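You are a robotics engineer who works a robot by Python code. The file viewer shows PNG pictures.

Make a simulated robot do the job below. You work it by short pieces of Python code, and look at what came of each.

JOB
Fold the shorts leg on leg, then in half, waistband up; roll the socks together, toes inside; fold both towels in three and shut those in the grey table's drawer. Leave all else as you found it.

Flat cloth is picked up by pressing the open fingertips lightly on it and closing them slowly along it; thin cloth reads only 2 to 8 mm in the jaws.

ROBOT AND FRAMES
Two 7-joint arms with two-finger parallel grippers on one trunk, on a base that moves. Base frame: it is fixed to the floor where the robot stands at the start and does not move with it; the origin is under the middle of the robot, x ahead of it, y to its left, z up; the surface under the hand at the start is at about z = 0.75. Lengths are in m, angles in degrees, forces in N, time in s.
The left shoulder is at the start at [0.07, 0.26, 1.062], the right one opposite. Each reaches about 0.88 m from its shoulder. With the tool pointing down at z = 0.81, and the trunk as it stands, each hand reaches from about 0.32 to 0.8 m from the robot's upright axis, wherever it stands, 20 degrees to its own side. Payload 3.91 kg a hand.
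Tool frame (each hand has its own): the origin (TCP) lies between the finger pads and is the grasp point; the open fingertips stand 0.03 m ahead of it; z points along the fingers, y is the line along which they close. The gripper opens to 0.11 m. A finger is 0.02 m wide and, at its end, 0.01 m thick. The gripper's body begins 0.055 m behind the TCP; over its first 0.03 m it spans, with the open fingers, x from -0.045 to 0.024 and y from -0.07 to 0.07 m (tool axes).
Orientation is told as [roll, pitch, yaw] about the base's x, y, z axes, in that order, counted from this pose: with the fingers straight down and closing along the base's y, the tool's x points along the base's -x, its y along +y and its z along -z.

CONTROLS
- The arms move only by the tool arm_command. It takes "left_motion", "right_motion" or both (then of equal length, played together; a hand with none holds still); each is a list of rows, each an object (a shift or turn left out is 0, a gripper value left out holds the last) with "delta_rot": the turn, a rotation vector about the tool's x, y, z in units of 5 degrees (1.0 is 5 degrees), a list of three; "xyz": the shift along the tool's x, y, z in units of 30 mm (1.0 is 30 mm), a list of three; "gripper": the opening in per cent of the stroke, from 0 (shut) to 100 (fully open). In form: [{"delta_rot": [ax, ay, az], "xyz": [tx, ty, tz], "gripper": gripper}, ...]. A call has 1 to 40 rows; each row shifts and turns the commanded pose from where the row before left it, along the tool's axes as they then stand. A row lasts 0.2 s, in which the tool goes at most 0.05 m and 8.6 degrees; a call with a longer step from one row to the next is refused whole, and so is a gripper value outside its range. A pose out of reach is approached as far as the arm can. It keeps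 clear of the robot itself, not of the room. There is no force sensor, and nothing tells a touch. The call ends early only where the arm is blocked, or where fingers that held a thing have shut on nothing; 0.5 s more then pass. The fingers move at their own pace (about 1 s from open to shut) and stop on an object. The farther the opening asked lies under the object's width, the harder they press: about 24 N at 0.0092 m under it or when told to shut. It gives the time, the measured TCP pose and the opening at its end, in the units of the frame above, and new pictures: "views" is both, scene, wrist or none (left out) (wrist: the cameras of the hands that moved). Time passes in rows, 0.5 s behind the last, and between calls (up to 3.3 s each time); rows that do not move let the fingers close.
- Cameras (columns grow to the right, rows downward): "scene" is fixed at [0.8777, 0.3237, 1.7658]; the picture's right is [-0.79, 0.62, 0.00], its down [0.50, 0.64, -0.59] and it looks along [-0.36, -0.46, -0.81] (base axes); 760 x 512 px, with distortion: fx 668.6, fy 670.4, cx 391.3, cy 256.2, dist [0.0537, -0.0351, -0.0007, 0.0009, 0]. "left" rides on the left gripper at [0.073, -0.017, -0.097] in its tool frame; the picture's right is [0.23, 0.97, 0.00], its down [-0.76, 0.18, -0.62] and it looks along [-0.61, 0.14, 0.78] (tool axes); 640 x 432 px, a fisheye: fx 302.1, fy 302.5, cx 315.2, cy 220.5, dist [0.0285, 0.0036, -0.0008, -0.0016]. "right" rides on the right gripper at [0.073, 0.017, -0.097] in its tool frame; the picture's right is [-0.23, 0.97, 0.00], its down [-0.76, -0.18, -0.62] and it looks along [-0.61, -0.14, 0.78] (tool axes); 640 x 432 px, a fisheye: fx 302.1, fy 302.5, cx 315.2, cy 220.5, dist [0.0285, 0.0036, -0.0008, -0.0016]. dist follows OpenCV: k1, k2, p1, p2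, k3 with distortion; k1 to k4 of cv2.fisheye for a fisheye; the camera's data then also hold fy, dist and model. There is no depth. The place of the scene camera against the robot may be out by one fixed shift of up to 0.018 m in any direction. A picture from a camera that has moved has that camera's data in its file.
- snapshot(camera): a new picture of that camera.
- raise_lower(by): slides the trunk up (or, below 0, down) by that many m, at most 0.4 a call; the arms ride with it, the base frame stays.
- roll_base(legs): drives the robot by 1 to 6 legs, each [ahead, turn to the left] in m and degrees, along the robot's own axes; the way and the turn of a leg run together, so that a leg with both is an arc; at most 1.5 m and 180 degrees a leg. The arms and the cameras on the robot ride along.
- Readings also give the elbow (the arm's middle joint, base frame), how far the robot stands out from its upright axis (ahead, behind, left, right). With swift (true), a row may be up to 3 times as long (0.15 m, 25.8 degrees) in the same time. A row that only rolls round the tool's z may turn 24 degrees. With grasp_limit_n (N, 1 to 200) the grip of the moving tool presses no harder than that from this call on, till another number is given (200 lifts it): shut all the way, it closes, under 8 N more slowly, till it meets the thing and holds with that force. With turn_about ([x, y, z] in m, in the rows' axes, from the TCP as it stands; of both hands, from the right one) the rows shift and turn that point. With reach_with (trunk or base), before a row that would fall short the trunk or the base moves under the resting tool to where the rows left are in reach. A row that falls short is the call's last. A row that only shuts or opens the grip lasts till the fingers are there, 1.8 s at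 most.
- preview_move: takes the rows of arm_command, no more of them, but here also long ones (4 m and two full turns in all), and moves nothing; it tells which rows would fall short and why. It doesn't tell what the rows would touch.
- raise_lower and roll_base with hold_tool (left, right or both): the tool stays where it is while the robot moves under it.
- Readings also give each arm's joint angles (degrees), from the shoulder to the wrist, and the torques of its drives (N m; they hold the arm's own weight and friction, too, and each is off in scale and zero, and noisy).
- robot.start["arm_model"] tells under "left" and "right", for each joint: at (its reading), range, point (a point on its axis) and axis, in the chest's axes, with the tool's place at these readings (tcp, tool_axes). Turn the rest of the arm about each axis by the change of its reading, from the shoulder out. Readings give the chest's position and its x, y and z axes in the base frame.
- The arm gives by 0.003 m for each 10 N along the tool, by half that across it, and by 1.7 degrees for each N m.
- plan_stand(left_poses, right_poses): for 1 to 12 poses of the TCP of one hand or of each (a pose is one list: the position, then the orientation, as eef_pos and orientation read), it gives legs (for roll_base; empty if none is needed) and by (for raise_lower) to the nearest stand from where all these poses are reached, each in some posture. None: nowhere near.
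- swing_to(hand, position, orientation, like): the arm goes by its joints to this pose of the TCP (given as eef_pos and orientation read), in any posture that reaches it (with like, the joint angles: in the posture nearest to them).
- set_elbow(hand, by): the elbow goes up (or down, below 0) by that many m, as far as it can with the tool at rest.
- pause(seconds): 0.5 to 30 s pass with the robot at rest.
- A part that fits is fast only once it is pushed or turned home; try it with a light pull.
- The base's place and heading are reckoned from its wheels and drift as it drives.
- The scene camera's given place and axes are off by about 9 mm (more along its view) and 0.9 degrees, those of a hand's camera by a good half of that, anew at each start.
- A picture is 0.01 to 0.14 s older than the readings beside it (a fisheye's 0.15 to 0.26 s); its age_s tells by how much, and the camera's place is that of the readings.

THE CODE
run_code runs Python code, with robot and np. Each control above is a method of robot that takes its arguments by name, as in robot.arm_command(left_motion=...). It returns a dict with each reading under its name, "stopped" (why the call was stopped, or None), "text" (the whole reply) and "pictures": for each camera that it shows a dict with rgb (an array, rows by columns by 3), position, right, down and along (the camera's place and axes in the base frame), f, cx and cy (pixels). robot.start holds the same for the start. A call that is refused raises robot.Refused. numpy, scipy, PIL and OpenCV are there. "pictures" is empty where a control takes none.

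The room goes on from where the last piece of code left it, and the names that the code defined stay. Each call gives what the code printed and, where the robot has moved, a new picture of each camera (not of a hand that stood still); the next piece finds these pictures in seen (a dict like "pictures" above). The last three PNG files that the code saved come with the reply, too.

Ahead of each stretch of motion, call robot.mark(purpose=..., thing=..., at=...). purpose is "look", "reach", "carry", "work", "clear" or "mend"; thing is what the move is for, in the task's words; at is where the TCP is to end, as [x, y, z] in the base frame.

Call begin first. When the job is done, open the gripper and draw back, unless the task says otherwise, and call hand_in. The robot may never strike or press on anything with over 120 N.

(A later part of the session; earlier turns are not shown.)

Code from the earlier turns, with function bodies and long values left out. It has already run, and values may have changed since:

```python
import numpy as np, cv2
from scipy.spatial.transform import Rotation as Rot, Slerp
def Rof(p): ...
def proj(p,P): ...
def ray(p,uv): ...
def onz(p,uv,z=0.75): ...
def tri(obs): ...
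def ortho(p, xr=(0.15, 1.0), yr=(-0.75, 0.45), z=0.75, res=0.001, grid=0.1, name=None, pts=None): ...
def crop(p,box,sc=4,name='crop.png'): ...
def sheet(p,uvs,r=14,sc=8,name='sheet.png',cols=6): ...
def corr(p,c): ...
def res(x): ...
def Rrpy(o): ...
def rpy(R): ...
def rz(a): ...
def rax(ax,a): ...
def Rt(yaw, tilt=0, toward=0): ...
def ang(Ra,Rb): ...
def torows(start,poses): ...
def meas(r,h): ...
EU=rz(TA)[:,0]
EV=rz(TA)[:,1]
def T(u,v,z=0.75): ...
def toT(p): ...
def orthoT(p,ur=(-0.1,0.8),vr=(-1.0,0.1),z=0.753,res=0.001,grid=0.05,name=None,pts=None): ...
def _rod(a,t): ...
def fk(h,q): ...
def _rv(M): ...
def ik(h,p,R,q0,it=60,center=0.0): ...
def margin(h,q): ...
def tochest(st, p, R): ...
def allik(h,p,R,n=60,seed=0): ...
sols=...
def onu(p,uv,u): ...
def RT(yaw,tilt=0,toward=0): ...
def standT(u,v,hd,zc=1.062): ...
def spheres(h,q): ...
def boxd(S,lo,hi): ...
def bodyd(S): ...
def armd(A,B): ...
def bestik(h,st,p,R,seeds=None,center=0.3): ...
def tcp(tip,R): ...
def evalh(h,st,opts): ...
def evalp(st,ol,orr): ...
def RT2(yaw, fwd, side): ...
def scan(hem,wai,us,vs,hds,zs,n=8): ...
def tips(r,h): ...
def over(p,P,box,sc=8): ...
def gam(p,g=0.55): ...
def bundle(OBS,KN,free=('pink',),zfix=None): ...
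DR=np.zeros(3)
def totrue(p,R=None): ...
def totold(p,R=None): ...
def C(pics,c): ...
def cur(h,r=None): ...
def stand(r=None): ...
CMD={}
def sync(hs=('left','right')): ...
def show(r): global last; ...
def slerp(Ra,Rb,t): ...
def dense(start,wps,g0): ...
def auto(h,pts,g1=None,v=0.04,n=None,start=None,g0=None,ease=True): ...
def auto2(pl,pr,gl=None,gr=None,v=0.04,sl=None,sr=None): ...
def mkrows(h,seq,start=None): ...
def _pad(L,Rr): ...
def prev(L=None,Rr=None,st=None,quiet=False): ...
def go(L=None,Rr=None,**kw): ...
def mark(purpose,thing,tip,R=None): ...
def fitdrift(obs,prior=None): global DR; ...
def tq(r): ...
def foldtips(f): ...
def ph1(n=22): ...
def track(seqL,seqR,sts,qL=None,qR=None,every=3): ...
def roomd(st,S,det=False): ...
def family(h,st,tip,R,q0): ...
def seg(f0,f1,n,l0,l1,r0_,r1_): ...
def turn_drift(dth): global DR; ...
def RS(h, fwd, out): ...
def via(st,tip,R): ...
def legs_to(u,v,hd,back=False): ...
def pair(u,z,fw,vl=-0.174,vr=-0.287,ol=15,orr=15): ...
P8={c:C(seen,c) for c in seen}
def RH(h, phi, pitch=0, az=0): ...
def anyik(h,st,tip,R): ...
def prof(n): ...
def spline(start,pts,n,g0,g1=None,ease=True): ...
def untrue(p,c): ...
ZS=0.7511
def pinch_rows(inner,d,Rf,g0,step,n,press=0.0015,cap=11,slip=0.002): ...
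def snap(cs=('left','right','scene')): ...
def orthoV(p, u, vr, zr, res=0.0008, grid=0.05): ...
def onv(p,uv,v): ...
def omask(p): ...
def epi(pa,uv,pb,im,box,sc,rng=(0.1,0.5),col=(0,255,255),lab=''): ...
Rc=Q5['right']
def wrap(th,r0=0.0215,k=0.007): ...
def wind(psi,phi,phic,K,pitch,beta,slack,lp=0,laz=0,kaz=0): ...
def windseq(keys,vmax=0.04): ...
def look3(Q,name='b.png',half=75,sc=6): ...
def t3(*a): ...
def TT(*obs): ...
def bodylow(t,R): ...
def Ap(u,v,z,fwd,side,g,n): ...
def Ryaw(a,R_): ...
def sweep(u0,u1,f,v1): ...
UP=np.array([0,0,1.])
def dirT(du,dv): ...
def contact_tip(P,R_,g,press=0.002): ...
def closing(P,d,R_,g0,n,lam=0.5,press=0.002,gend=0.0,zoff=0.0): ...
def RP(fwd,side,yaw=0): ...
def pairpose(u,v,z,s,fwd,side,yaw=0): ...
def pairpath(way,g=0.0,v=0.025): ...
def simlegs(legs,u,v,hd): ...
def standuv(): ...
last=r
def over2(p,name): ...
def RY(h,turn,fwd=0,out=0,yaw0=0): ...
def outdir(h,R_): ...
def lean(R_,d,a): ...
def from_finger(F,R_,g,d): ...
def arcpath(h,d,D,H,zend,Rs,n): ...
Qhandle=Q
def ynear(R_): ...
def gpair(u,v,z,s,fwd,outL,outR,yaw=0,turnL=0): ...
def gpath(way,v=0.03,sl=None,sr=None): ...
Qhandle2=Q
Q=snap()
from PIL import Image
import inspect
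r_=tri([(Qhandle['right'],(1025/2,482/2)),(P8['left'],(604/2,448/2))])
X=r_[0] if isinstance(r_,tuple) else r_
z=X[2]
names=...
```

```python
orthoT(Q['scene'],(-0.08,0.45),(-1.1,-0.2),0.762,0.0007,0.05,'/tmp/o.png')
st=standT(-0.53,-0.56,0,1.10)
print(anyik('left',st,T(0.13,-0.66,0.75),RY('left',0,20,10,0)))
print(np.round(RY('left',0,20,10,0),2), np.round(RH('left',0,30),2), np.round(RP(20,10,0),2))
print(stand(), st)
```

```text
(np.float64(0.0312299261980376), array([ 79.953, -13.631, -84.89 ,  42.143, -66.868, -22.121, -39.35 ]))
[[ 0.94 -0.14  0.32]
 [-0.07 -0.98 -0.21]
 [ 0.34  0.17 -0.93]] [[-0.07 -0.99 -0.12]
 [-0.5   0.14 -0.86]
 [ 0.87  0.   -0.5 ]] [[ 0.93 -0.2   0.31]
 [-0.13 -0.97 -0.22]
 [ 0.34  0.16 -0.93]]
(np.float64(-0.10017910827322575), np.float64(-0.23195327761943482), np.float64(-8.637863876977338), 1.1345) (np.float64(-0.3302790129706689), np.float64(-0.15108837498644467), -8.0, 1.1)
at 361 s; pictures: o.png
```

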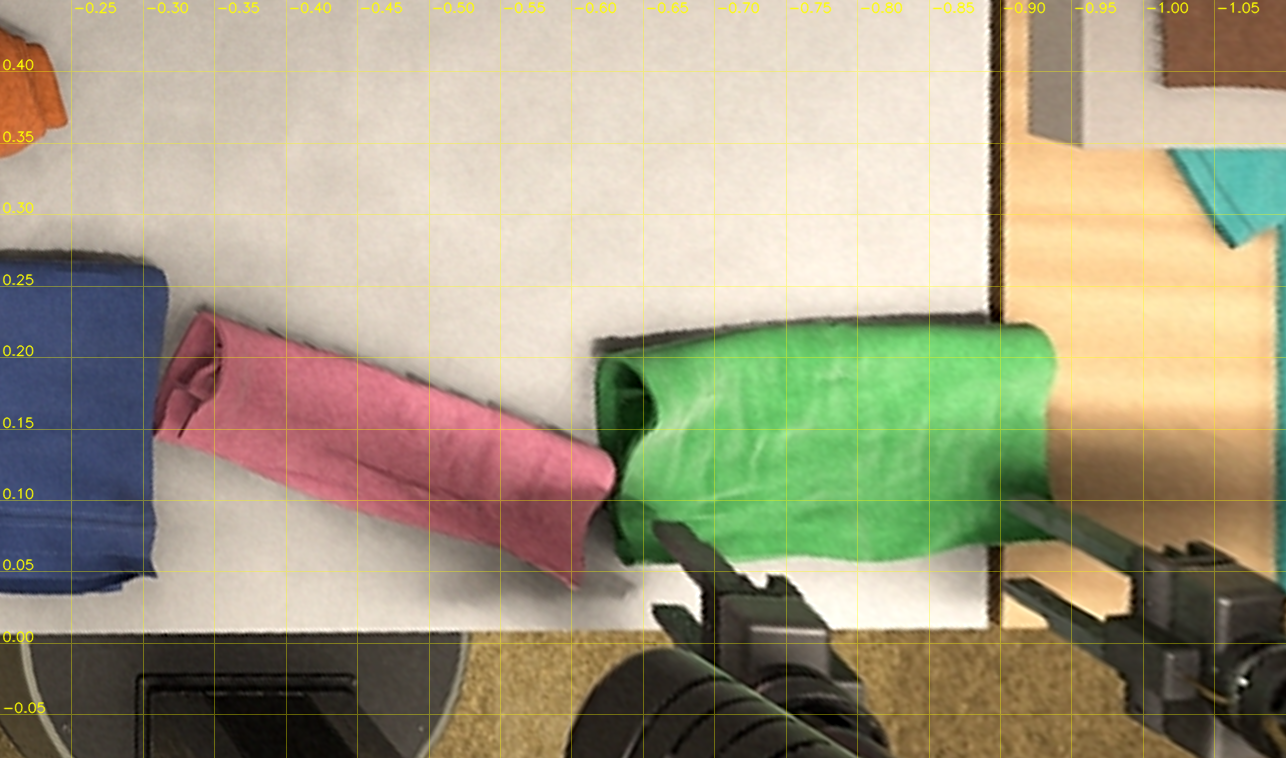

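```python
import time
t0=time.time()
def ok(h,st,tip,R):
    r=anyik(h,st,tip,R)
    return r
def Rhandle(h,pitch,yaw,roll):
    # fingers toward +u, pitched down; closing in the u-z plane; yaw about closing axis
    z=np.cos(np.radians(pitch))*EU-np.sin(np.radians(pitch))*UP
    y=np.sin(np.radians(pitch))*EU+np.cos(np.radians(pitch))*UP
    y=y*roll
    x=np.cross(y,z); M=np.column_stack([x,y,z])
    return Rot.from_rotvec(np.radians(yaw)*y*roll).as_matrix()@M
for (su,sv,hd,zc) in [(-0.52,-0.608,0,1.134),(-0.52,-0.56,0,1.10),(-0.52,-0.608,10,1.10)]:
    st=standT(su,sv,hd,zc)
    print('stand',su,sv,hd,zc)
    for nm,h,tip,R_ in [('gL','left',T(0.13,-0.68,0.75),RY('left',0,25,8,0)),('gR','right',T(0.145,-0.92,0.75),RY('right',0,25,8,0)),
        ('pL','left',T(0.18,-0.35,0.75),RY('left',0,25,8,0)),('pR','right',T(0.09,-0.58,0.75),RY('right',0,25,8,0)),
        ('dL','left',T(-0.1,-0.36,0.63),RY('left',0,15,10,0)),('dR','right',T(-0.1,-0.55,0.63),RY('right',0,15,10,0)),
        ('dL2','left',T(-0.22,-0.36,0.63),RY('left',0,0,10,0)),('dR2','right',T(-0.22,-0.55,0.63),RY('right',0,0,10,0)),
        ('h0','left',T(-0.012,-0.43,0.66),Rhandle('left',35,-15,1)),('h1','left',T(-0.3,-0.43,0.66),Rhandle('left',35,-15,1)),
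        ('h0b','left',T(-0.012,-0.43,0.66),Rhandle('left',35,-15,-1)),('h1b','left',T(-0.3,-0.43,0.66),Rhandle('left',35,-15,-1))]:
        r=ok(h,st,tip,R_)
        print('  ',nm, None if r is None else (round(r[0],3), np.round(r[1]).astype(int).tolist()))
print(time.time()-t0)
print([ (j['range']) for j in robot.start['arm_model']['left']['joints']] if 'joints' in robot.start['arm_model']['left'] else robot.start['arm_model']['left'])
```

```text
stand -0.52 -0.608 0 1.134
   gL (np.float64(0.044), [78, -8, -93, 57, -63, -27, -30])
   gR (np.float64(0.126), [86, 41, -109, 84, -45, -12, -48])
   pL (np.float64(0.124), [87, 32, -110, 76, -45, -10, -45])
   pR (np.float64(0.064), [81, 1, -100, 78, -64, -29, -16])
   dL (np.float64(0.095), [50, 49, -85, 115, -55, -40, -41])
   dR (np.float64(0.048), [64, -2, -104, 92, -67, -41, -1])
   dL2 (np.float64(0.06), [52, 50, -94, 126, -64, -35, -26])
   dR2 (np.float64(0.042), [66, -5, -110, 103, -67, -30, 14])
   h0 (np.float64(0.111), [38, 43, -100, 111, 38, -47, -29])
   h1 (np.float64(0.049), [-29, 40, -70, 129, 59, -17, -83])
   h0b (np.float64(0.108), [12, 39, -61, 111, 21, -43, 137])
   h1b (np.float64(0.028), [-27, 40, -73, 129, 61, -17, 97])
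stand -0.52 -0.56 0 1.1
   gL (np.float64(0.025), [77, -15, -81, 46, -67, -34, -38])
   gR (np.float64(0.124), [90, 47, -109, 84, -47, -7, -51])
   pL (np.float64(0.117), [91, 27, -111, 78, -49, -10, -37])
   pR (np.float64(0.078), [93, 6, -112, 89, -58, -21, -7])
   dL (np.float64(0.078), [64, 41, -98, 121, -60, -41, -21])
   dR (np.float64(0.062), [74, 3, -110, 105, -65, -38, 9])
   dL2 (np.float64(0.041), [66, 40, -107, 132, -65, -34, -6])
   dR2 (np.float64(0.059), [73, 0, -113, 115, -66, -29, 21])
   h0 (np.float64(0.096), [39, 37, -100, 115, 44, -56, -36])
   h1 (np.float64(0.029), [-55, 11, -29, 135, 17, -21, -97])
   h0b (np.float64(0.094), [15, 33, -64, 116, 27, -53, 129])
   h1b (np.float64(-0.002), [-52, 16, -36, 135, 25, -21, 83])
stand -0.52 -0.608 10 1.1
   gL (np.float64(0.002), [65, -22, -51, 40, -58, -59, -76])
   gR (np.float64(0.116), [90, 59, -108, 97, -49, -15, -44])
   pL (np.float64(0.099), [85, 16, -99, 61, -54, -7, -55])
   pR (np.float64(0.08), [94, 11, -114, 95, -60, -23, 4])
   dL (np.float64(0.104), [74, 36, -109, 113, -50, -32, -32])
   dR (np.float64(0.056), [75, 4, -113, 107, -67, -38, 22])
   dL2 (np.float64(0.065), [69, 38, -106, 124, -64, -26, -20])
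   dR2 (np.float64(0.059), [74, 0, -114, 116, -66, -31, 32])
   h0 (np.float64(0.112), [48, 36, -102, 110, 23, -50, -20])
   h1 (np.float64(0.026), [-50, 16, -19, 136, -1, -29, -85])
   h0b (np.float64(0.111), [16, 29, -53, 111, 2, -48, 137])
   h1b (np.float64(0.026), [-50, 16, -19, 136, -1, -29, 95])
1.3149256706237793
{'at': [145.08, -10.67, -131.45, 97.81, -28.56, 47.06, -155.2], 'range': [[-66.0, 170.0], [-23.0, 147.0], [-147.0, 147.0], [2.0, 144.0], [-84.0, 84.0], [-115.0, 115.0], [-172.0, 172.0]], 'point': [[0.0699, 0.188, 0.0], [0.0699, 0.2604, 0.0], [0.1337, 0.2394, 0.0915], [0.2971, 0.1676, 0.2897], [0.4051, -0.0048, 0.1737], [0.4565, -0.0287, 0.1209], [0.4564, -0.0288, 0.0659]], 'axis': [[0.0, -1.0, 0.0002], [-0.82, 0.0001, 0.5723], [-0.5624, 0.185, -0.8059], [0.6848, 0.6504, -0.3286], [-0.6202, 0.2834, -0.7315], [0.4186, 0.9082, -0.0031], [0.002, 0.0024, 1.0]], 'slides': [False, False, False, False, False, False, False], 'tcp': [0.4561, -0.0291, -0.0691], 'tool_axes': [[-1.0, -0.0009, 0.002], [-0.0009, 1.0, -0.0024], [-0.002, -0.0024, -1.0]]}
at 361 s; pictures: none, as the robot has not moved
```

```python
tl,Rl=CMD['left']; tr,Rr_=CMD['right']
L,Rr=auto2([(tl+0.03*UP,Rl),(T(0.07,-0.60,0.87),RY('left',90,15,8,0))],[(tr+0.03*UP,Rr_),(T(0.13,-0.90,0.88),RY('right',65,15,5,0))],0.05,0.07,0.035)
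print(len(L)); print(prev(L,Rr))
```

```text
6
preview: every row is in reach
every row is in reach
at 361 s; pictures: scene
```

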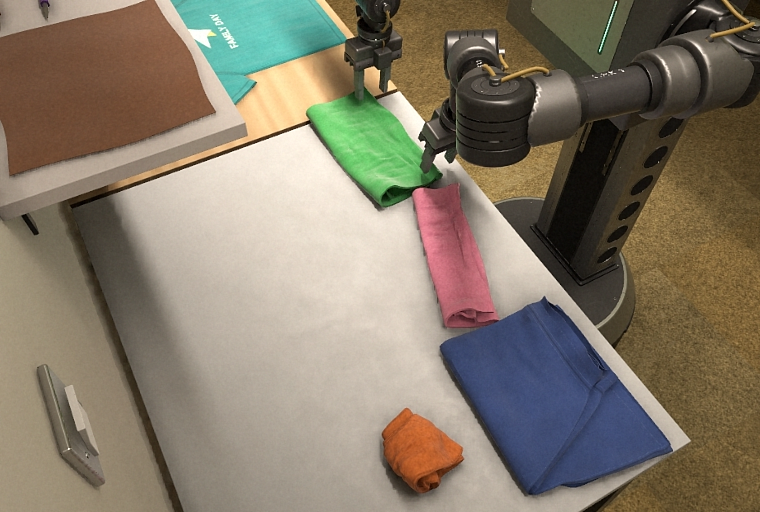

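```python
mark('clear','green towel',L[-1][0],L[-1][1])
r=go(L,Rr)
Qlift=snap()
print('stopped',r['stopped'])
if not r['stopped']:
    robot.mark(purpose='reach',thing="grey table's drawer",at=[float(x) for x in T(-0.026,-0.43,0.671)])
    r=robot.roll_base(legs=[[-0.22,0]])
    last=r; sync(); show(r); print(r['stopped'], standuv())
    Q=snap()
Image.fromarray(Qlift['left']['rgb']).resize((1280,864)).save('/tmp/h1.png')
Image.fromarray(Qlift['right']['rgb']).resize((1280,864)).save('/tmp/h2.png')
```

```text
t 362.6 stopped None | standT [-0.291 -0.608  1.136] -0.6
  left tip [ 0.069 -0.601  0.87 ] err [-0.8 -1.4  0.1] 0.3 rpyT [ 15.  -8. -90.] gap 0.0495 q [112, -4, -107, 135, -67, -13, 139]
  right tip [ 0.129 -0.899  0.881] err [-1.3  0.5  0.7] 0.3 rpyT [-16.   2. 114.] gap 0.0686 q [118, 49, -122, 141, -64, -11, 62]
stopped None
t 364.9 stopped None | standT [-0.512 -0.606  1.136] -0.3
  left tip [-0.15 -0.6   0.87] err [0. 0. 0.] 0.0 rpyT [ 15.  -8. -90.] gap 0.0495 q [112, -4, -107, 135, -67, -13, 139]
  right tip [-0.09  -0.898  0.88 ] err [0. 0. 0.] 0.0 rpyT [-16.   2. 114.] gap 0.0686 q [118, 49, -122, 140, -64, -11, 62]
None (np.float64(-0.5121368194370033), np.float64(-0.6061654105118645), np.float64(-0.3378638769773392))
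at 365 s; pictures: scene, right, left, h1.png, h2.png
```

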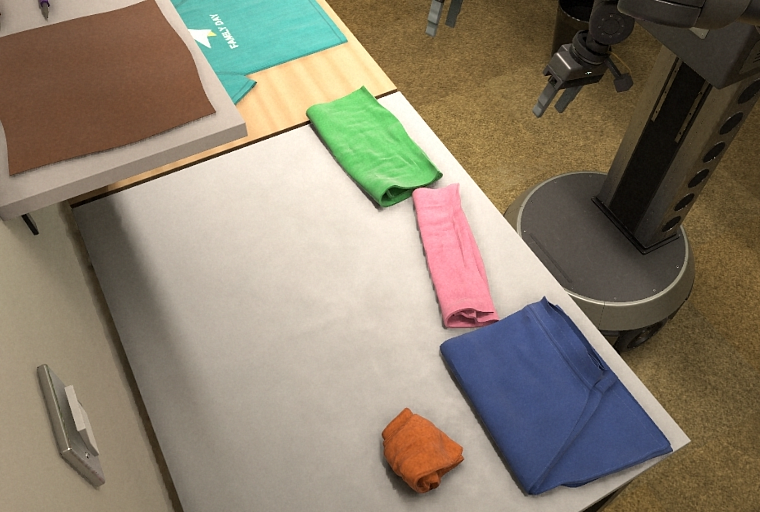

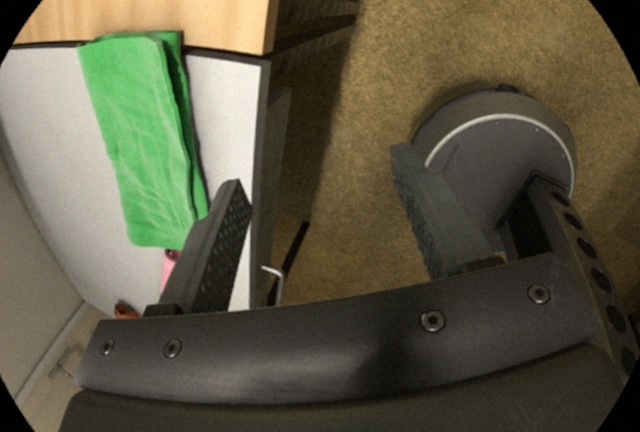

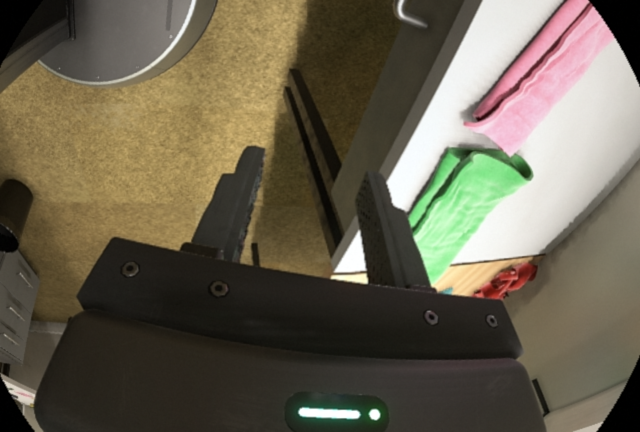

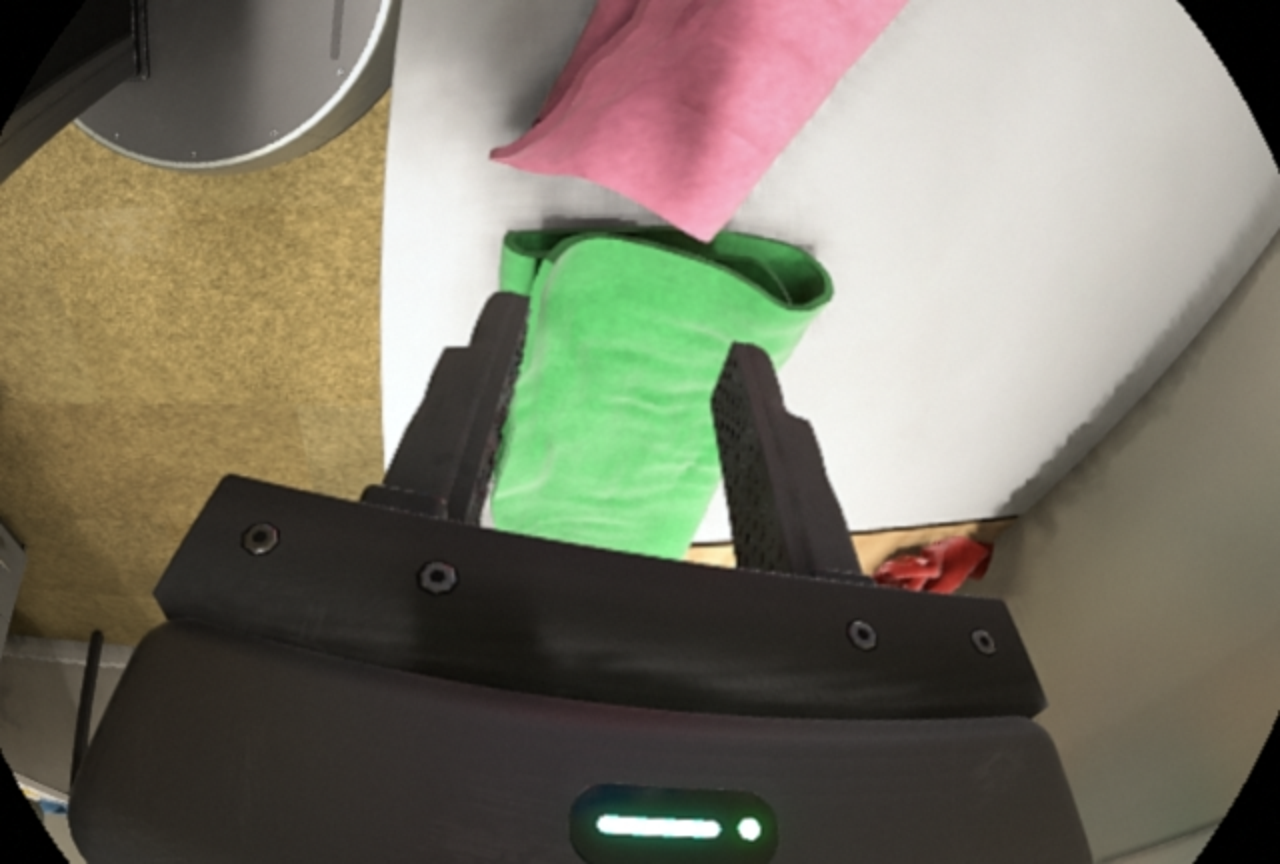

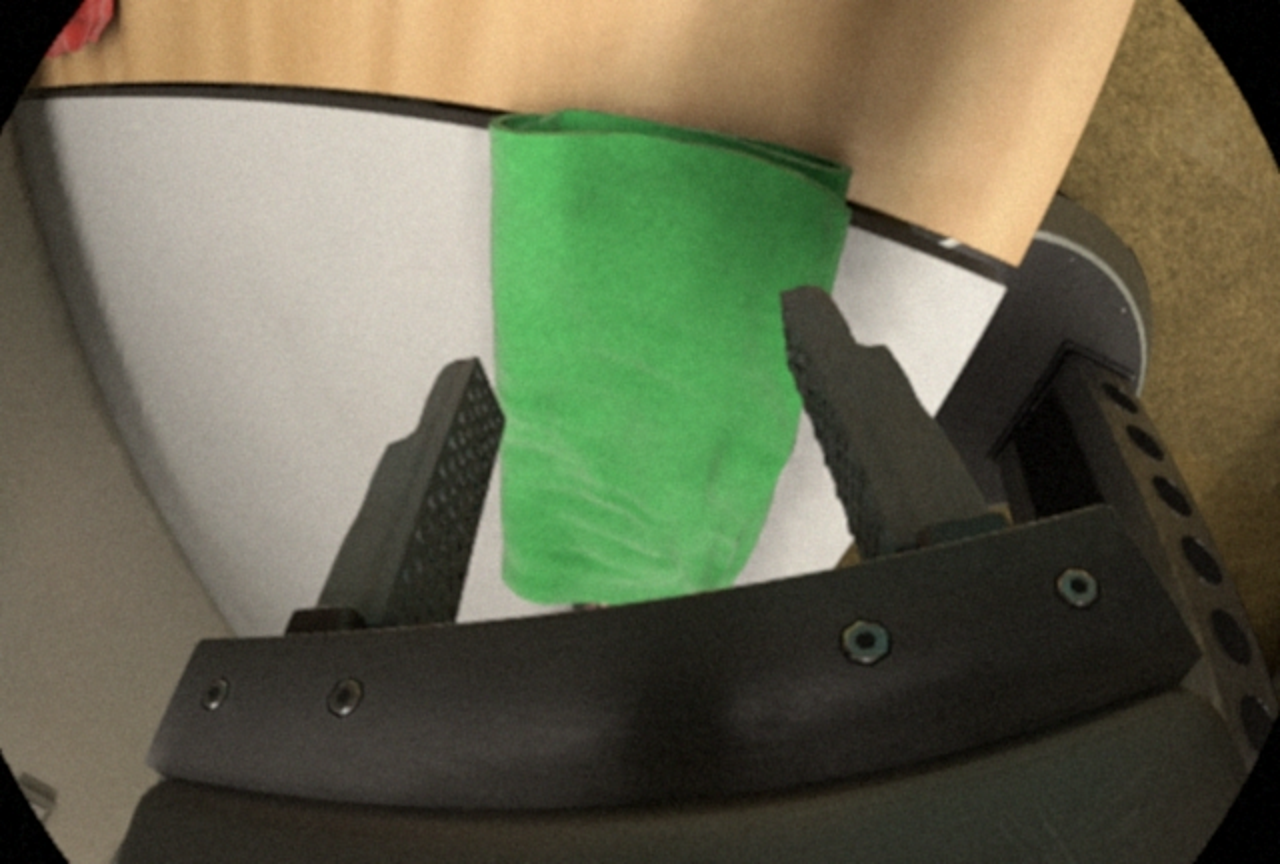

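```python
Q=snap()
from PIL import ImageDraw
def ov(p,name,extra=[],g=0.6,sc=2):
    im=gam(p,g)
    im=im['rgb'] if isinstance(im,dict) else im
    im=Image.fromarray(np.asarray(im).astype(np.uint8)).resize((im.shape[1]*sc,im.shape[0]*sc),Image.BICUBIC)
    d=ImageDraw.Draw(im)
    segs=[(T(0,0.008,ZS),T(0,-0.905,ZS)),(T(0,-0.905,ZS),T(0.72,-0.905,ZS))]+extra
    for a,b in segs:
        for s in np.linspace(0,1,60):
            X=a+(b-a)*s
            if np.dot(X-p['position'],p['along'])<0.02: continue
            uv=np.ravel(proj(p,X))[:2]*sc+(sc-1)/2
            d.ellipse([uv[0]-1,uv[1]-1,uv[0]+1,uv[1]+1],fill=(255,0,0))
    im.save(name)
hb=[(T(-0.026,-0.529,0.671),T(-0.026,-0.368,0.671)),(T(-0.026,-0.529,0.671),T(0.01,-0.529,0.671))]
ov(Q['left'],'/tmp/h1.png',hb); ov(Q['right'],'/tmp/h2.png',hb)
```

```text
at 365 s; pictures: h1.png, h2.png
```

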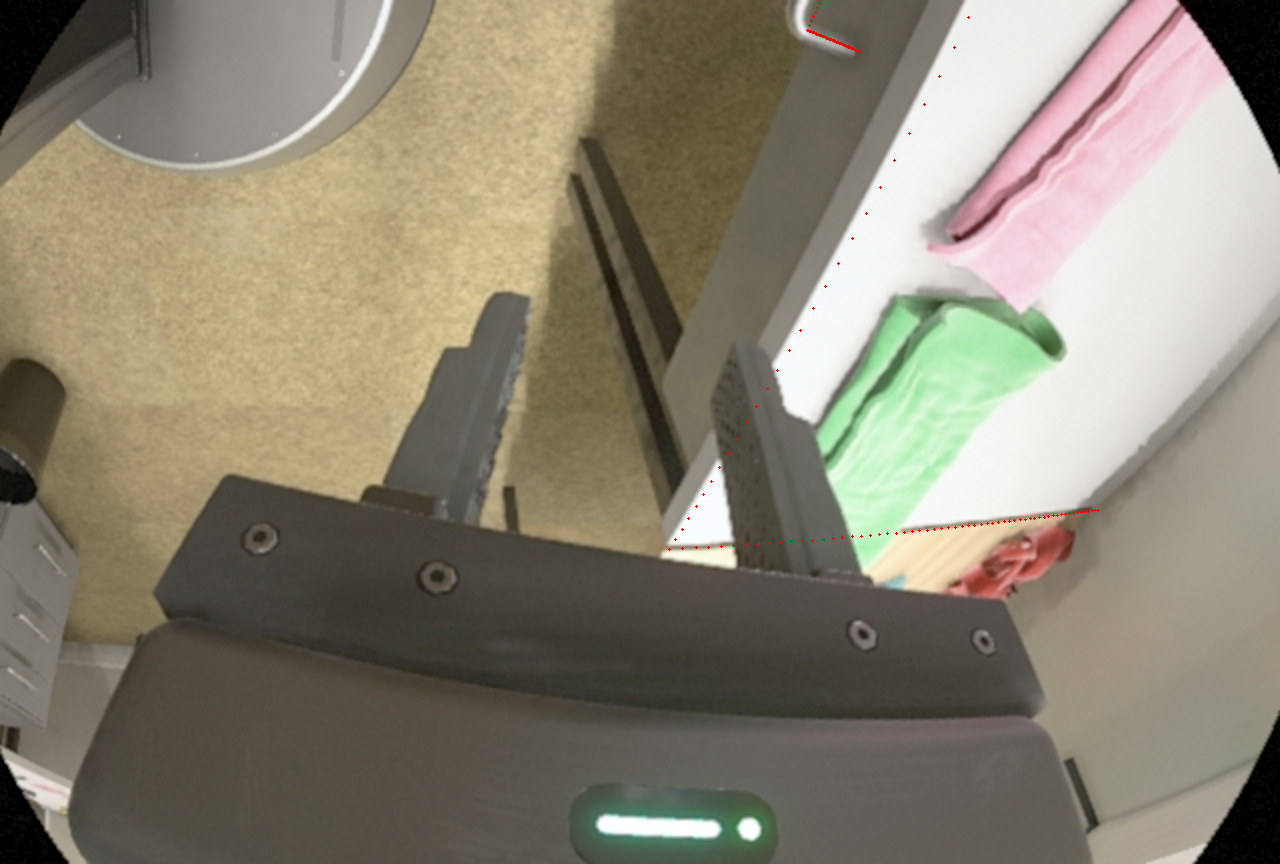

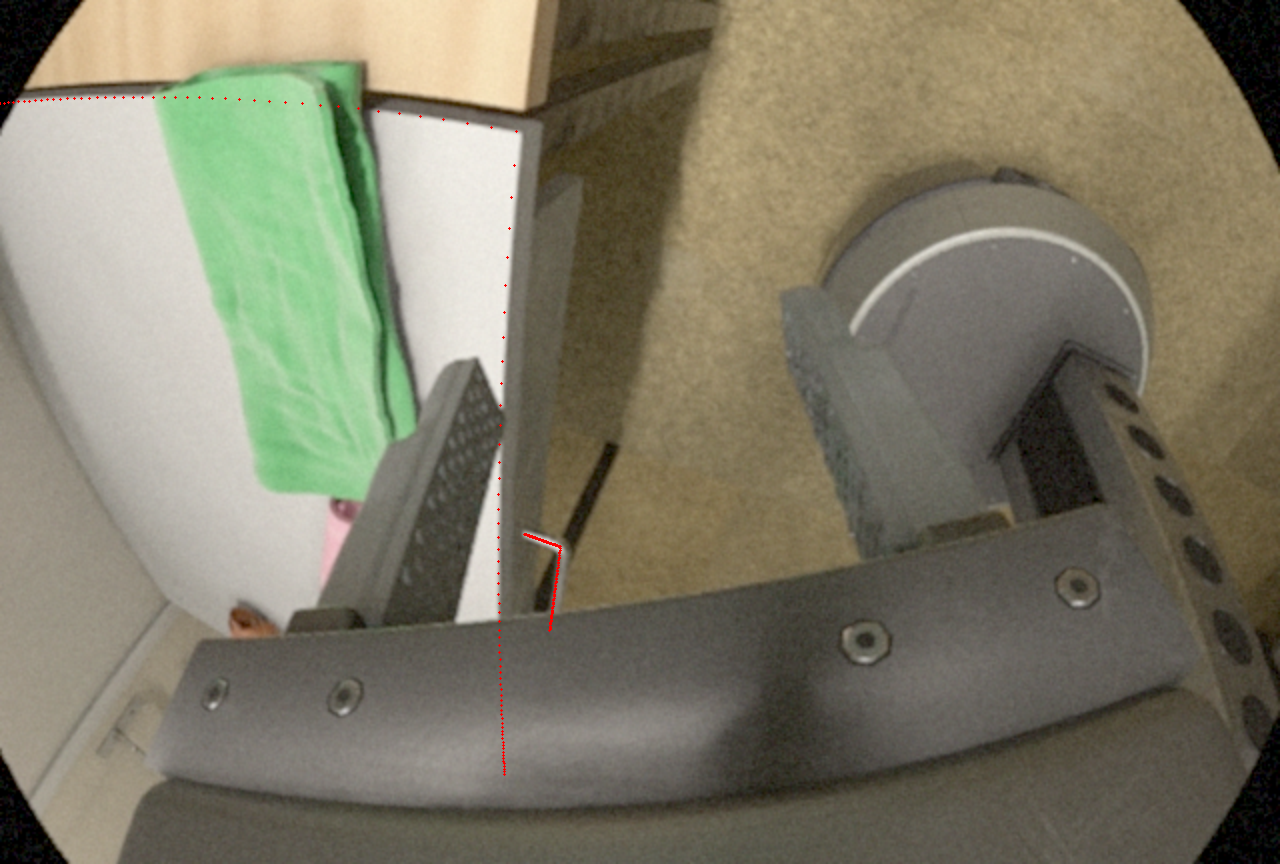

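```python
for uv in [(963/2,0),(880/2,170/2),(775/2,357/2)]: print('L edge',toT(np.ravel(onz(Q['left'],uv,ZS))))
for uv in [(522/2,135/2),(513/2,250/2),(504/2,380/2),(501/2,600/2)]: print('R edge',toT(np.ravel(onz(Q['right'],uv,ZS))))
print('corner'); TT(('left',(664/2,380/2)),('right',(581/2,177/2)))
print('handle foot'); TT(('left',(856/2,50/2)),('right',(524/2,534/2)))
print('bend'); TT(('left',(803/2,25/2)),('right',(561/2,548/2)))
print(onu(Q['left'],(925/2,0),-0.003), onu(Q['left'],(820/2,220/2),-0.003))
print(onu(Q['left'],(760/2,160/2),0.008))
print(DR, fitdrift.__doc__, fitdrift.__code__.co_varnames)
```

```text
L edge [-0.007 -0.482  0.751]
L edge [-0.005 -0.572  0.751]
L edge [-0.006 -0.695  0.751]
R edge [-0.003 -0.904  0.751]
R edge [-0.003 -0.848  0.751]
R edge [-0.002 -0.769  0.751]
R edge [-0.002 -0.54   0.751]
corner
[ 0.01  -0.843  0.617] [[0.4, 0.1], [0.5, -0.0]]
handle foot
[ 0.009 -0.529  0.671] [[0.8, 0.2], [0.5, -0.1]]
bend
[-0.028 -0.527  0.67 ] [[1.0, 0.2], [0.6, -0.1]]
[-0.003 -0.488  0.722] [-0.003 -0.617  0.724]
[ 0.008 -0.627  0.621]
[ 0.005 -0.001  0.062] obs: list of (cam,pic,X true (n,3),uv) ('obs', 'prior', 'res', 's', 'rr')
at 365 s; pictures: none, as the robot has not moved
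```

```python
BAR=T(-0.029,-0.44,0.670)
Rh=Rhandle('left',35,-15,1)
print(np.round(Rh,2), 'z in T', np.round([Rh[:,2]@EU,Rh[:,2]@EV,Rh[:,2][2]],2))
tg=BAR+0.016*Rh[:,2]
pre=tg-0.06*Rh[:,2]
L=auto('left',[(T(-0.13,-0.47,0.78),slerp(CMD['left'][1],Rh,0.6)),(pre,Rh)],0.04,0.04)
L2=auto('left',[(tg,Rh)],0.04,0.02,start=(pre,Rh),g0=0.04)
L3=auto('left',[(tg-0.27*EU,Rh)],0.0,0.03,start=(tg,Rh),g0=0.0)
print(len(L),len(L2),len(L3))
prev(L+L2+L3,None)
S=L+L2+L3
hold=[(CMD['right'][0],CMD['right'][1],0.07)]*len(S)
track(S,hold,[stand()]*len(S),every=2)
```

```text
[[ 0.34  0.57  0.75]
 [ 0.93 -0.08 -0.37]
 [-0.15  0.82 -0.55]] z in T [ 0.79 -0.26 -0.55]
9 4 11
preview: left hand would fall short: row 2, 3, 4, 5, 6, 7, 8, 9, 16, 17, 18, 19, 20, 21, 22, 23, 24 (row 2: joint 4 at its end (1 is at the shoulder); short by 0.006 m and 1.0 degrees; another posture of the arm reaches the last pose; with reach_with the robot looks for a place from which the rows are in reach)
0 hd -0 e 0.000 0.000 [ 114.   -6. -112.  139.  -64.  -18.  141.] [ 113.   51. -115.  141.  -69.  -10.   62.] arms 0.232 body 0.043 0.165 room 0.271 0.251
2 hd -0 e 0.017 0.000 [ 124.  -23. -147.  144.  -32.  -46.  140.] [ 112.   51. -113.  141.  -70.  -10.   62.] arms 0.294 body 0.000 0.165 room 0.240 0.251
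4 hd -0 e 0.047 0.000 [  99.  -23. -147.  144.  -84.  -59.  172.] [ 112.   51. -113.  141.  -70.  -10.   62.] arms 0.295 body 0.017 0.165 room 0.209 0.251
6 hd -0 e 0.103 0.000 [  97.  -23. -147.  137.  -84.  -56.  172.] [ 112.   51. -113.  141.  -70.  -10.   62.] arms 0.281 body 0.017 0.165 room 0.187 0.251
8 hd -0 e 0.147 0.000 [  96.  -23. -147.  131.  -84.  -55.  172.] [ 112.   51. -113.  141.  -70.  -10.   62.] arms 0.267 body 0.018 0.165 room 0.169 0.251
10 hd -0 e 0.153 0.000 [  94.  -23. -147.  128.  -84.  -55.  172.] [ 112.   51. -113.  141.  -70.  -10.   62.] arms 0.259 body 0.018 0.165 room 0.158 0.251
12 hd -0 e 0.028 0.000 [  73.    4. -147.  112.  -84.  -95.  142.] [ 112.   51. -113.  141.  -70.  -10.   62.] arms 0.375 body 0.072 0.165 room 0.127 0.251
14 hd -0 e 0.008 0.000 [  71.    6. -147.  115.  -84.  -99.  140.] [ 112.   51. -113.  141.  -70.  -10.   62.] arms 0.390 body 0.075 0.165 room 0.146 0.251
16 hd -0 e 0.000 0.000 [  65.   14. -141.  121.  -74. -106.  121.] [ 112.   51. -113.  141.  -70.  -10.   62.] arms 0.417 body 0.088 0.165 room 0.152 0.251
18 hd -0 e 0.000 0.000 [  55.   21. -133.  126.  -71. -115.  107.] [ 112.   51. -113.  141.  -70.  -10.   62.] arms 0.445 body 0.093 0.165 room 0.145 0.251
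20 hd -0 e 0.027 0.000 [  58.   13. -147.  129.  -48. -115.   98.] [ 112.   51. -113.  141.  -70.  -10.   62.] arms 0.456 body 0.078 0.165 room 0.136 0.251
22 hd -0 e 0.057 0.000 [  55.   12. -147.  130.  -45. -115.   94.] [ 112.   51. -113.  141.  -70.  -10.   62.] arms 0.462 body 0.073 0.165 room 0.134 0.251
23 hd -0 e 0.063 0.000 [  54.   12. -147.  130.  -44. -115.   93.] [ 112.   51. -113.  141.  -70.  -10.   62.] arms 0.463 body 0.071 0.165 room 0.134 0.251
at 365 s; pictures: scene
```

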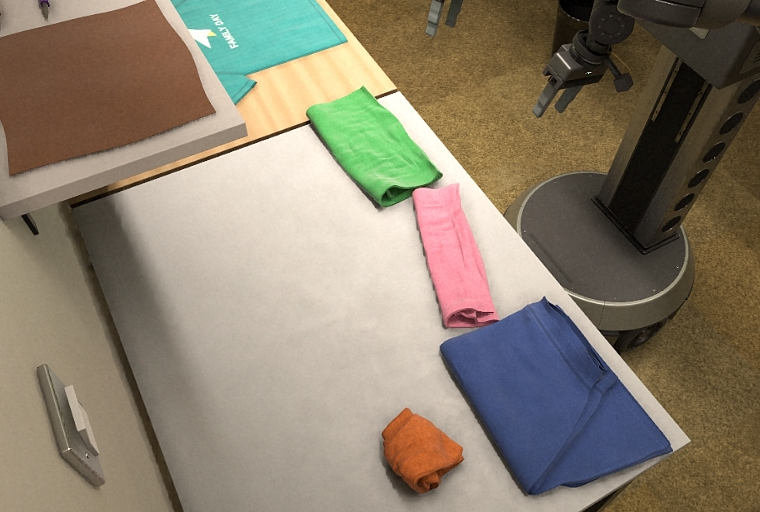

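```python
q0=np.array(last['left_joint angles'])
out=fk('left',q0); print(type(out),len(out)); print(out[0],out[1])
st=stand()
print(tochest(st,tcp(*CMD['left']),CMD['left'][1]))
for roll in (1,-1):
  for pitch,yaw in ((35,-15),(35,0),(40,-25)):
    Rh=Rhandle('left',pitch,yaw,roll); tg=BAR+0.016*Rh[:,2]
    pc_,Rc=tochest(st,tcp(tg,Rh),Rh)
    sols=allik('left',pc_,Rc,n=40)
    print(roll,pitch,yaw,len(sols))
    ss=[]
    for s in sols:
        q=np.array(s[0] if isinstance(s,(tuple,list)) and np.ndim(s[0])>0 else (s[1] if isinstance(s,(tuple,list)) else s))
        ss.append((np.abs(q-q0).max(),q))
    ss.sort(key=lambda x:x[0])
    for d_,q in ss[:4]: print('   ',round(d_),np.round(q).astype(int), round(margin('left',q),1), round(bodyd(spheres('left',q)),3))
```

```text
<class 'tuple'> 4
[ 0.353  0.013 -0.237] [[-0.011  0.967  0.255]
 [ 0.99   0.047 -0.136]
 [-0.143  0.251 -0.957]]
(array([ 0.355,  0.012, -0.237]), array([[-0.007,  0.967,  0.255],
       [ 0.99 ,  0.043, -0.135],
       [-0.141,  0.251, -0.958]]))
1 35 -15 16
Traceback (most recent call last):
  File "code197", line 16, in <module>
    for d_,q in ss[:4]: print('   ',round(d_),np.round(q).astype(int), round(margin('left',q),1), round(bodyd(spheres('left',q)),3))
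                                                                       ~~~~~^^^^^^^^^^^^^^^^^^^^
TypeError: type numpy.ndarray doesn't define __round__ method
at 365 s; pictures: none, as the robot has not moved
```

```python
print(sols[0]); print(margin('left',q0), bodyd(spheres('left',q0))); print(ik('left',pc_,Rc,q0))
for roll in (1,-1):
  for pitch,yaw in ((35,-15),(35,0),(40,-25)):
    Rh=Rhandle('left',pitch,yaw,roll); tg=BAR+0.016*Rh[:,2]
    pc_,Rc=tochest(st,tcp(tg,Rh),Rh)
    sols=allik('left',pc_,Rc,n=40)
    print(roll,pitch,yaw,len(sols))
    ss=[]
    for s in sols:
        q=np.array(s[0] if isinstance(s,(tuple,list)) and np.ndim(s[0])>0 else (s[1] if isinstance(s,(tuple,list)) else s))
        ss.append((np.abs(q-q0).max(),q))
    ss.sort(key=lambda x:x[0])
    for d_,q in ss[:5]: print('   ',round(d_),np.round(q).astype(int), np.round(np.min(margin('left',q)),1), np.round(bodyd(spheres('left',q)),3))
```

```text
[ -9.762 -23.     23.818 112.237 -38.263 -47.276 -92.815]
[ 58.3  18.7  39.9   8.7  16.7 101.8  32.8] 0.04732261154450899
(array([  72.653,    4.46 , -147.   ,  112.174,  -84.   ,  -95.297,  141.681]), np.float64(0.027723977019294237))
1 35 -15 16
    163 [  54   36 -130  111   58  -54  -24] 17.4 0.133
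    166 [  49   38 -122  111   54  -52  -27] 25.2 0.136
    177 [ 28  41 -89 112  39 -47 -38] 31.8 0.141
    178 [ 28  41 -88 112  38 -47 -39] 31.8 0.141
    182 [ 19  40 -75 113  32 -46 -43] 31.5 0.138
1 35 0 19
    74 [  75   15 -144  113  -17  -87   69] 3.3 0.097
    74 [  74   16 -139  112  -32  -88   78] 8.4 0.097
    76 [  66   16 -125  109  -74  -89  107] 9.8 0.092
    77 [  64   16 -121  108  -84  -90  114] 0.1 0.09
    205 [  36   28 -107  108   84  -64  -66] 0.0 0.108
1 40 -25 16
    142 [  64   39 -137  111   42  -42   -3] 9.7 0.142
    146 [  58   42 -127  111   35  -41   -6] 20.5 0.147
    157 [ 34  47 -88 112  17 -38 -18] 32.1 0.155
    158 [ 31  47 -84 112  15 -37 -19] 32.1 0.154
    160 [ 27  47 -78 112  12 -37 -21] 32.0 0.154
-1 35 -15 5
    97 [ 16  39 -70 113  30 -45 135] 31.4 0.137
    98 [ 17  39 -71 113  30 -45 136] 31.4 0.137
    104 [ 25  41 -85 112  37 -47 140] 31.6 0.141
    130 [-10 -22  23 112 -37 -47  88] 0.8 -0.03
    131 [-10 -23  24 112 -38 -47  87] 0.1 -0.032
-1 35 0 14
    119 [  1  18 -50 111  52 -49  92] 32.4 0.083
    127 [-15 -20  -1 113  11 -41  64] 2.6 -0.032
    205 [  64   16 -121  108  -84  -90  -66] 0.1 0.09
    205 [  64   16 -121  108  -84  -90  -66] 0.1 0.09
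    205 [  64   16 -121  108  -84  -90  -66] 0.0 0.09
-1 40 -25 6
    82 [ 30  47 -83 112  14 -37 161] 11.4 0.154
    84 [ 28  47 -79 112  12 -37 160] 12.3 0.154
    85 [ 35  47 -90 112  18 -38 163] 9.2 0.155
    131 [ -5 -12  24 109 -61 -48 115] 11.3 0.011
    134 [ -4 -13  26 109 -63 -49 114] 9.7 0.006
at 365 s; pictures: none, as the robot has not moved
```

```python
def fromchest(st,p,R):
    Rz=Rot.from_euler('z',st[2],degrees=True).as_matrix()
    return np.array([st[0],st[1],st[3]])+Rz@p, Rz@R
def jpath(h,qs,n,st,tipend=None,Rend=None,g0=0.05,g1=0.05,start=None):
    qs=np.array(qs,float); m=len(qs)
    from scipy.interpolate import CubicSpline
    d=np.r_[0,np.cumsum(np.linalg.norm(np.diff(qs,axis=0),axis=1))]; d/=d[-1]
    cs=CubicSpline(d,qs,bc_type='natural')
    def P_(q):
        o=fk(h,q); p,R_=fromchest(st,o[0],o[1]); return p+0.03*R_[:,2],R_
    ta,Ra=P_(qs[0]); tb,Rb=P_(qs[-1])
    s0=start or CMD[h]
    e0=s0[0]-ta; w0=Rot.from_matrix(s0[1]@Ra.T).as_rotvec()
    e1=(tipend-tb) if tipend is not None else 0*ta; w1=Rot.from_matrix(Rend@Rb.T).as_rotvec() if Rend is not None else 0*ta
    out=[]
    for i in range(1,n+1):
        x=i/n; s=0.6*x+0.4*(3*x*x-2*x**3)
        t_,R_=P_(cs(s))
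        out.append((t_+(1-s)*e0+s*e1, Rot.from_rotvec((1-s)*w0+s*w1).as_matrix()@R_, g0+(g1-g0)*x))
    return out
def lst(S,k=1):
    p=None
    for i,(t_,R_,g) in enumerate(S):
        if i%k==0 or i==len(S)-1: print(i,np.round(toT(t_),3),'z',np.round([R_[:,2]@EU,R_[:,2]@EV,R_[2,2]],2),'x',np.round([R_[:,0]@EU,R_[:,0]@EV,R_[2,0]],2),round(g,3), '' if p is None else (round(np.linalg.norm(t_-p[0]),3),round(ang(R_,p[1]),1)))
        p=(t_,R_)
Rh=Rhandle('left',35,-20,1); tg=BAR+0.016*Rh[:,2]; pre=tg-0.06*Rh[:,2]
pc_,Rc=tochest(st,tcp(pre,Rh),Rh)
qp,e=ik('left',pc_,Rc,np.array([49,38,-122,117,54,-52,-27.]))
print(qp,e)
L=jpath('left',[q0,qp],12,st,pre,Rh,0.05,0.04)
lst(L)
L2=auto('left',[(tg,Rh)],0.04,0.02,start=(pre,Rh),g0=0.04)
L3=auto('left',[(tg-0.27*EU,Rh)],0.0,0.03,start=(tg,Rh),g0=0.0)
S=L+L2+L3
prev(S,None)
hold=[(CMD['right'][0],CMD['right'][1],0.07)]*len(S)
track(S,hold,[stand()]*len(S),every=2)
```

```text
[  48.152   45.268 -124.722  122.422   60.241  -45.686  -35.976] 1.2712245672478122e-05
0 [-0.171 -0.619  0.854] z [ 0.14 -0.24 -0.96] x [ 0.09  0.97 -0.23] 0.049 
1 [-0.192 -0.644  0.843] z [ 0.03 -0.37 -0.93] x [ 0.18  0.92 -0.36] 0.048 (np.float64(0.034), np.float64(11.0))
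2 [-0.208 -0.67   0.84 ] z [-0.06 -0.52 -0.85] x [ 0.24  0.82 -0.51] 0.048 (np.float64(0.031), np.float64(11.5))
3 [-0.211 -0.694  0.843] z [-0.09 -0.66 -0.74] x [ 0.29  0.7  -0.66] 0.047 (np.float64(0.024), np.float64(11.4))
4 [-0.197 -0.709  0.847] z [-0.05 -0.79 -0.61] x [ 0.33  0.57 -0.76] 0.046 (np.float64(0.021), np.float64(11.0))
5 [-0.169 -0.709  0.847] z [ 0.06 -0.87 -0.5 ] x [ 0.38  0.48 -0.79] 0.045 (np.float64(0.028), np.float64(10.6))
6 [-0.133 -0.691  0.836] z [ 0.21 -0.88 -0.42] x [ 0.43  0.47 -0.77] 0.044 (np.float64(0.042), np.float64(10.6))
7 [-0.097 -0.653  0.813] z [ 0.39 -0.84 -0.39] x [ 0.45  0.54 -0.71] 0.043 (np.float64(0.056), np.float64(11.0))
8 [-0.071 -0.601  0.782] z [ 0.54 -0.74 -0.4 ] x [ 0.44  0.66 -0.61] 0.043 (np.float64(0.067), np.float64(11.4))
9 [-0.057 -0.54   0.749] z [ 0.66 -0.61 -0.44] x [ 0.4   0.78 -0.48] 0.042 (np.float64(0.071), np.float64(11.3))
10 [-0.056 -0.479  0.718] z [ 0.73 -0.47 -0.49] x [ 0.34  0.88 -0.33] 0.041 (np.float64(0.068), np.float64(10.6))
11 [-0.063 -0.425  0.694] z [ 0.77 -0.34 -0.54] x [ 0.28  0.94 -0.2 ] 0.04 (np.float64(0.059), np.float64(9.1))
preview: every row is in reach
0 hd -0 e 0.000 0.000 [ 107.   -1. -107.  134.  -61.  -15.  128.] [ 113.   51. -115.  141.  -69.  -10.   62.] arms 0.207 body 0.057 0.165 room 0.263 0.251
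2 hd -0 e 0.000 0.000 [  90.    8. -100.  132.  -53.  -20.  102.] [ 112.   51. -113.  141.  -70.  -10.   62.] arms 0.191 body 0.080 0.165 room 0.242 0.251
4 hd -0 e 0.000 0.000 [ 69.  19. -90. 130. -42. -26.  68.] [ 112.   51. -113.  141.  -70.  -10.   62.] arms 0.186 body 0.092 0.165 room 0.184 0.251
6 hd -0 e 0.000 0.000 [ 47.  29. -79. 127. -25. -33.  31.] [ 112.   51. -113.  141.  -70.  -10.   62.] arms 0.198 body 0.114 0.165 room 0.163 0.251
8 hd -0 e 0.000 0.000 [ 28.  37. -70. 125.  -3. -38.  -5.] [ 112.   51. -113.  141.  -70.  -10.   62.] arms 0.292 body 0.132 0.165 room 0.134 0.251
10 hd -0 e 0.000 0.000 [ 13.  44. -65. 124.  17. -41. -34.] [ 112.   51. -113.  141.  -70.  -10.   62.] arms 0.412 body 0.144 0.165 room 0.138 0.251
12 hd -0 e 0.000 0.000 [  8.  46. -63. 122.  23. -42. -44.] [ 112.   51. -113.  141.  -70.  -10.   62.] arms 0.452 body 0.152 0.165 room 0.144 0.251
14 hd -0 e 0.000 0.000 [ 10.  42. -62. 116.  20. -41. -41.] [ 112.   51. -113.  141.  -70.  -10.   62.] arms 0.445 body 0.145 0.165 room 0.120 0.251
16 hd -0 e 0.000 0.000 [ 11.  40. -61. 112.  17. -39. -40.] [ 112.   51. -113.  141.  -70.  -10.   62.] arms 0.442 body 0.140 0.165 room 0.104 0.251
18 hd -0 e 0.000 0.000 [  6.  41. -61. 116.  23. -39. -46.] [ 112.   51. -113.  141.  -70.  -10.   62.] arms 0.442 body 0.141 0.165 room 0.139 0.251
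20 hd -0 e 0.000 0.000 [ -2.  41. -62. 122.  32. -37. -57.] [ 112.   51. -113.  141.  -70.  -10.   62.] arms 0.448 body 0.142 0.165 room 0.196 0.251
22 hd -0 e 0.000 0.000 [-11.  41. -63. 126.  40. -33. -66.] [ 112.   51. -113.  141.  -70.  -10.   62.] arms 0.459 body 0.126 0.165 room 0.253 0.251
24 hd -0 e 0.000 0.000 [-20.  41. -65. 128.  46. -26. -74.] [ 112.   51. -113.  141.  -70.  -10.   62.] arms 0.476 body 0.105 0.165 room 0.310 0.251
26 hd -0 e 0.000 0.000 [-27.  41. -68. 129.  51. -19. -78.] [ 112.   51. -113.  141.  -70.  -10.   62.] arms 0.496 body 0.074 0.165 room 0.362 0.251
27 hd -0 e 0.000 0.000 [-28.  41. -69. 129.  52. -17. -79.] [ 112.   51. -113.  141.  -70.  -10.   62.] arms 0.500 body 0.069 0.165 room 0.374 0.251
at 365 s; pictures: scene
```

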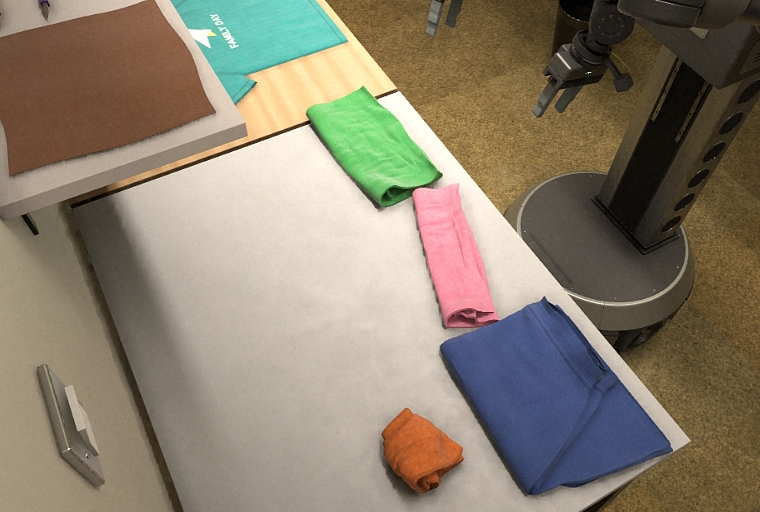

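```python
def Rzx(z,x):
    z=z[0]*EU+z[1]*EV+z[2]*UP; z/=np.linalg.norm(z)
    x=x[0]*EU+x[1]*EV+x[2]*UP; x-=z*(x@z); x/=np.linalg.norm(x)
    return np.column_stack([x,np.cross(z,x),z])
L=auto('left',[(T(-0.135,-0.57,0.80),Rzx((0.25,-0.55,-0.8),(0.2,0.85,-0.5))),(T(-0.095,-0.49,0.73),Rzx((0.58,-0.52,-0.63),(0.3,0.85,-0.42))),(pre,Rh)],0.04,0.04)
lst(L)
S=L+L2+L3
prev(S,None)
hold=[(CMD['right'][0],CMD['right'][1],0.07)]*len(S)
track(S[:14],hold[:14],[stand()]*14,every=1)
```

```text
0 [-0.149 -0.6    0.862] z [ 0.26 -0.19 -0.95] x [ 0.02  0.98 -0.19] 0.049 
1 [-0.148 -0.596  0.847] z [ 0.26 -0.28 -0.92] x [ 0.07  0.96 -0.27] 0.047 (np.float64(0.016), np.float64(5.9))
2 [-0.143 -0.587  0.829] z [ 0.26 -0.4  -0.88] x [ 0.12  0.92 -0.38] 0.046 (np.float64(0.021), np.float64(7.1))
3 [-0.138 -0.576  0.809] z [ 0.25 -0.5  -0.83] x [ 0.18  0.86 -0.47] 0.045 (np.float64(0.023), np.float64(7.1))
4 [-0.131 -0.561  0.788] z [ 0.31 -0.55 -0.78] x [ 0.22  0.84 -0.5 ] 0.044 (np.float64(0.026), np.float64(5.2))
5 [-0.118 -0.537  0.765] z [ 0.42 -0.54 -0.73] x [ 0.26  0.84 -0.47] 0.042 (np.float64(0.036), np.float64(7.1))
6 [-0.104 -0.508  0.743] z [ 0.52 -0.53 -0.67] x [ 0.29  0.85 -0.45] 0.041 (np.float64(0.039), np.float64(7.1))
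7 [-0.091 -0.482  0.724] z [ 0.61 -0.5  -0.62] x [ 0.3   0.87 -0.4 ] 0.04 (np.float64(0.035), np.float64(6.7))
8 [-0.078 -0.457  0.709] z [ 0.68 -0.43 -0.59] x [ 0.3   0.9  -0.31] 0.04 (np.float64(0.032), np.float64(7.1))
9 [-0.068 -0.436  0.698] z [ 0.74 -0.37 -0.56] x [ 0.29  0.93 -0.23] 0.04 (np.float64(0.026), np.float64(5.9))
10 [-0.063 -0.425  0.694] z [ 0.77 -0.34 -0.54] x [ 0.28  0.94 -0.2 ] 0.04 (np.float64(0.013), np.float64(2.9))
preview: every row is in reach
0 hd -0 e 0.000 0.000 [ 112.   -3. -110.  136.  -63.  -18.  137.] [ 113.   51. -115.  141.  -69.  -10.   62.] arms 0.221 body 0.050 0.165 room 0.266 0.251
1 hd -0 e 0.000 0.000 [ 107.    1. -112.  138.  -61.  -27.  131.] [ 112.   51. -113.  141.  -70.  -10.   62.] arms 0.236 body 0.063 0.165 room 0.251 0.251
2 hd -0 e 0.000 0.000 [  98.   10. -112.  140.  -59.  -36.  118.] [ 112.   51. -113.  141.  -70.  -10.   62.] arms 0.260 body 0.087 0.165 room 0.229 0.251
3 hd -0 e 0.000 0.000 [  85.   24. -105.  139.  -55.  -41.   95.] [ 112.   51. -113.  141.  -70.  -10.   62.] arms 0.287 body 0.115 0.165 room 0.204 0.251
4 hd -0 e 0.000 0.000 [ 72.  32. -99. 138. -50. -46.  76.] [ 112.   51. -113.  141.  -70.  -10.   62.] arms 0.312 body 0.113 0.165 room 0.187 0.251
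5 hd -0 e 0.000 0.000 [ 57.  40. -90. 137. -41. -53.  51.] [ 112.   51. -113.  141.  -70.  -10.   62.] arms 0.342 body 0.104 0.165 room 0.175 0.251
6 hd -0 e 0.000 0.000 [ 36.  47. -77. 134. -19. -53.  15.] [ 112.   51. -113.  141.  -70.  -10.   62.] arms 0.377 body 0.110 0.165 room 0.163 0.251
7 hd -0 e 0.000 0.000 [ 22.  49. -70. 130.  -1. -49. -10.] [ 112.   51. -113.  141.  -70.  -10.   62.] arms 0.406 body 0.123 0.165 room 0.156 0.251
8 hd -0 e 0.000 0.000 [ 14.  48. -66. 128.  12. -47. -28.] [ 112.   51. -113.  141.  -70.  -10.   62.] arms 0.427 body 0.134 0.165 room 0.153 0.251
9 hd -0 e 0.000 0.000 [  9.  47. -64. 125.  21. -44. -40.] [ 112.   51. -113.  141.  -70.  -10.   62.] arms 0.445 body 0.147 0.165 room 0.151 0.251
10 hd -0 e 0.000 0.000 [  7.  46. -63. 123.  24. -42. -45.] [ 112.   51. -113.  141.  -70.  -10.   62.] arms 0.453 body 0.153 0.165 room 0.150 0.251
11 hd -0 e 0.000 0.000 [  8.  46. -62. 122.  23. -42. -44.] [ 112.   51. -113.  141.  -70.  -10.   62.] arms 0.452 body 0.152 0.165 room 0.144 0.251
12 hd -0 e 0.000 0.000 [  9.  44. -62. 119.  21. -41. -43.] [ 112.   51. -113.  141.  -70.  -10.   62.] arms 0.449 body 0.149 0.165 room 0.133 0.251
13 hd -0 e 0.000 0.000 [ 10.  42. -62. 116.  19. -41. -41.] [ 112.   51. -113.  141.  -70.  -10.   62.] arms 0.445 body 0.145 0.165 room 0.120 0.251
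at 365 s; pictures: scene
```

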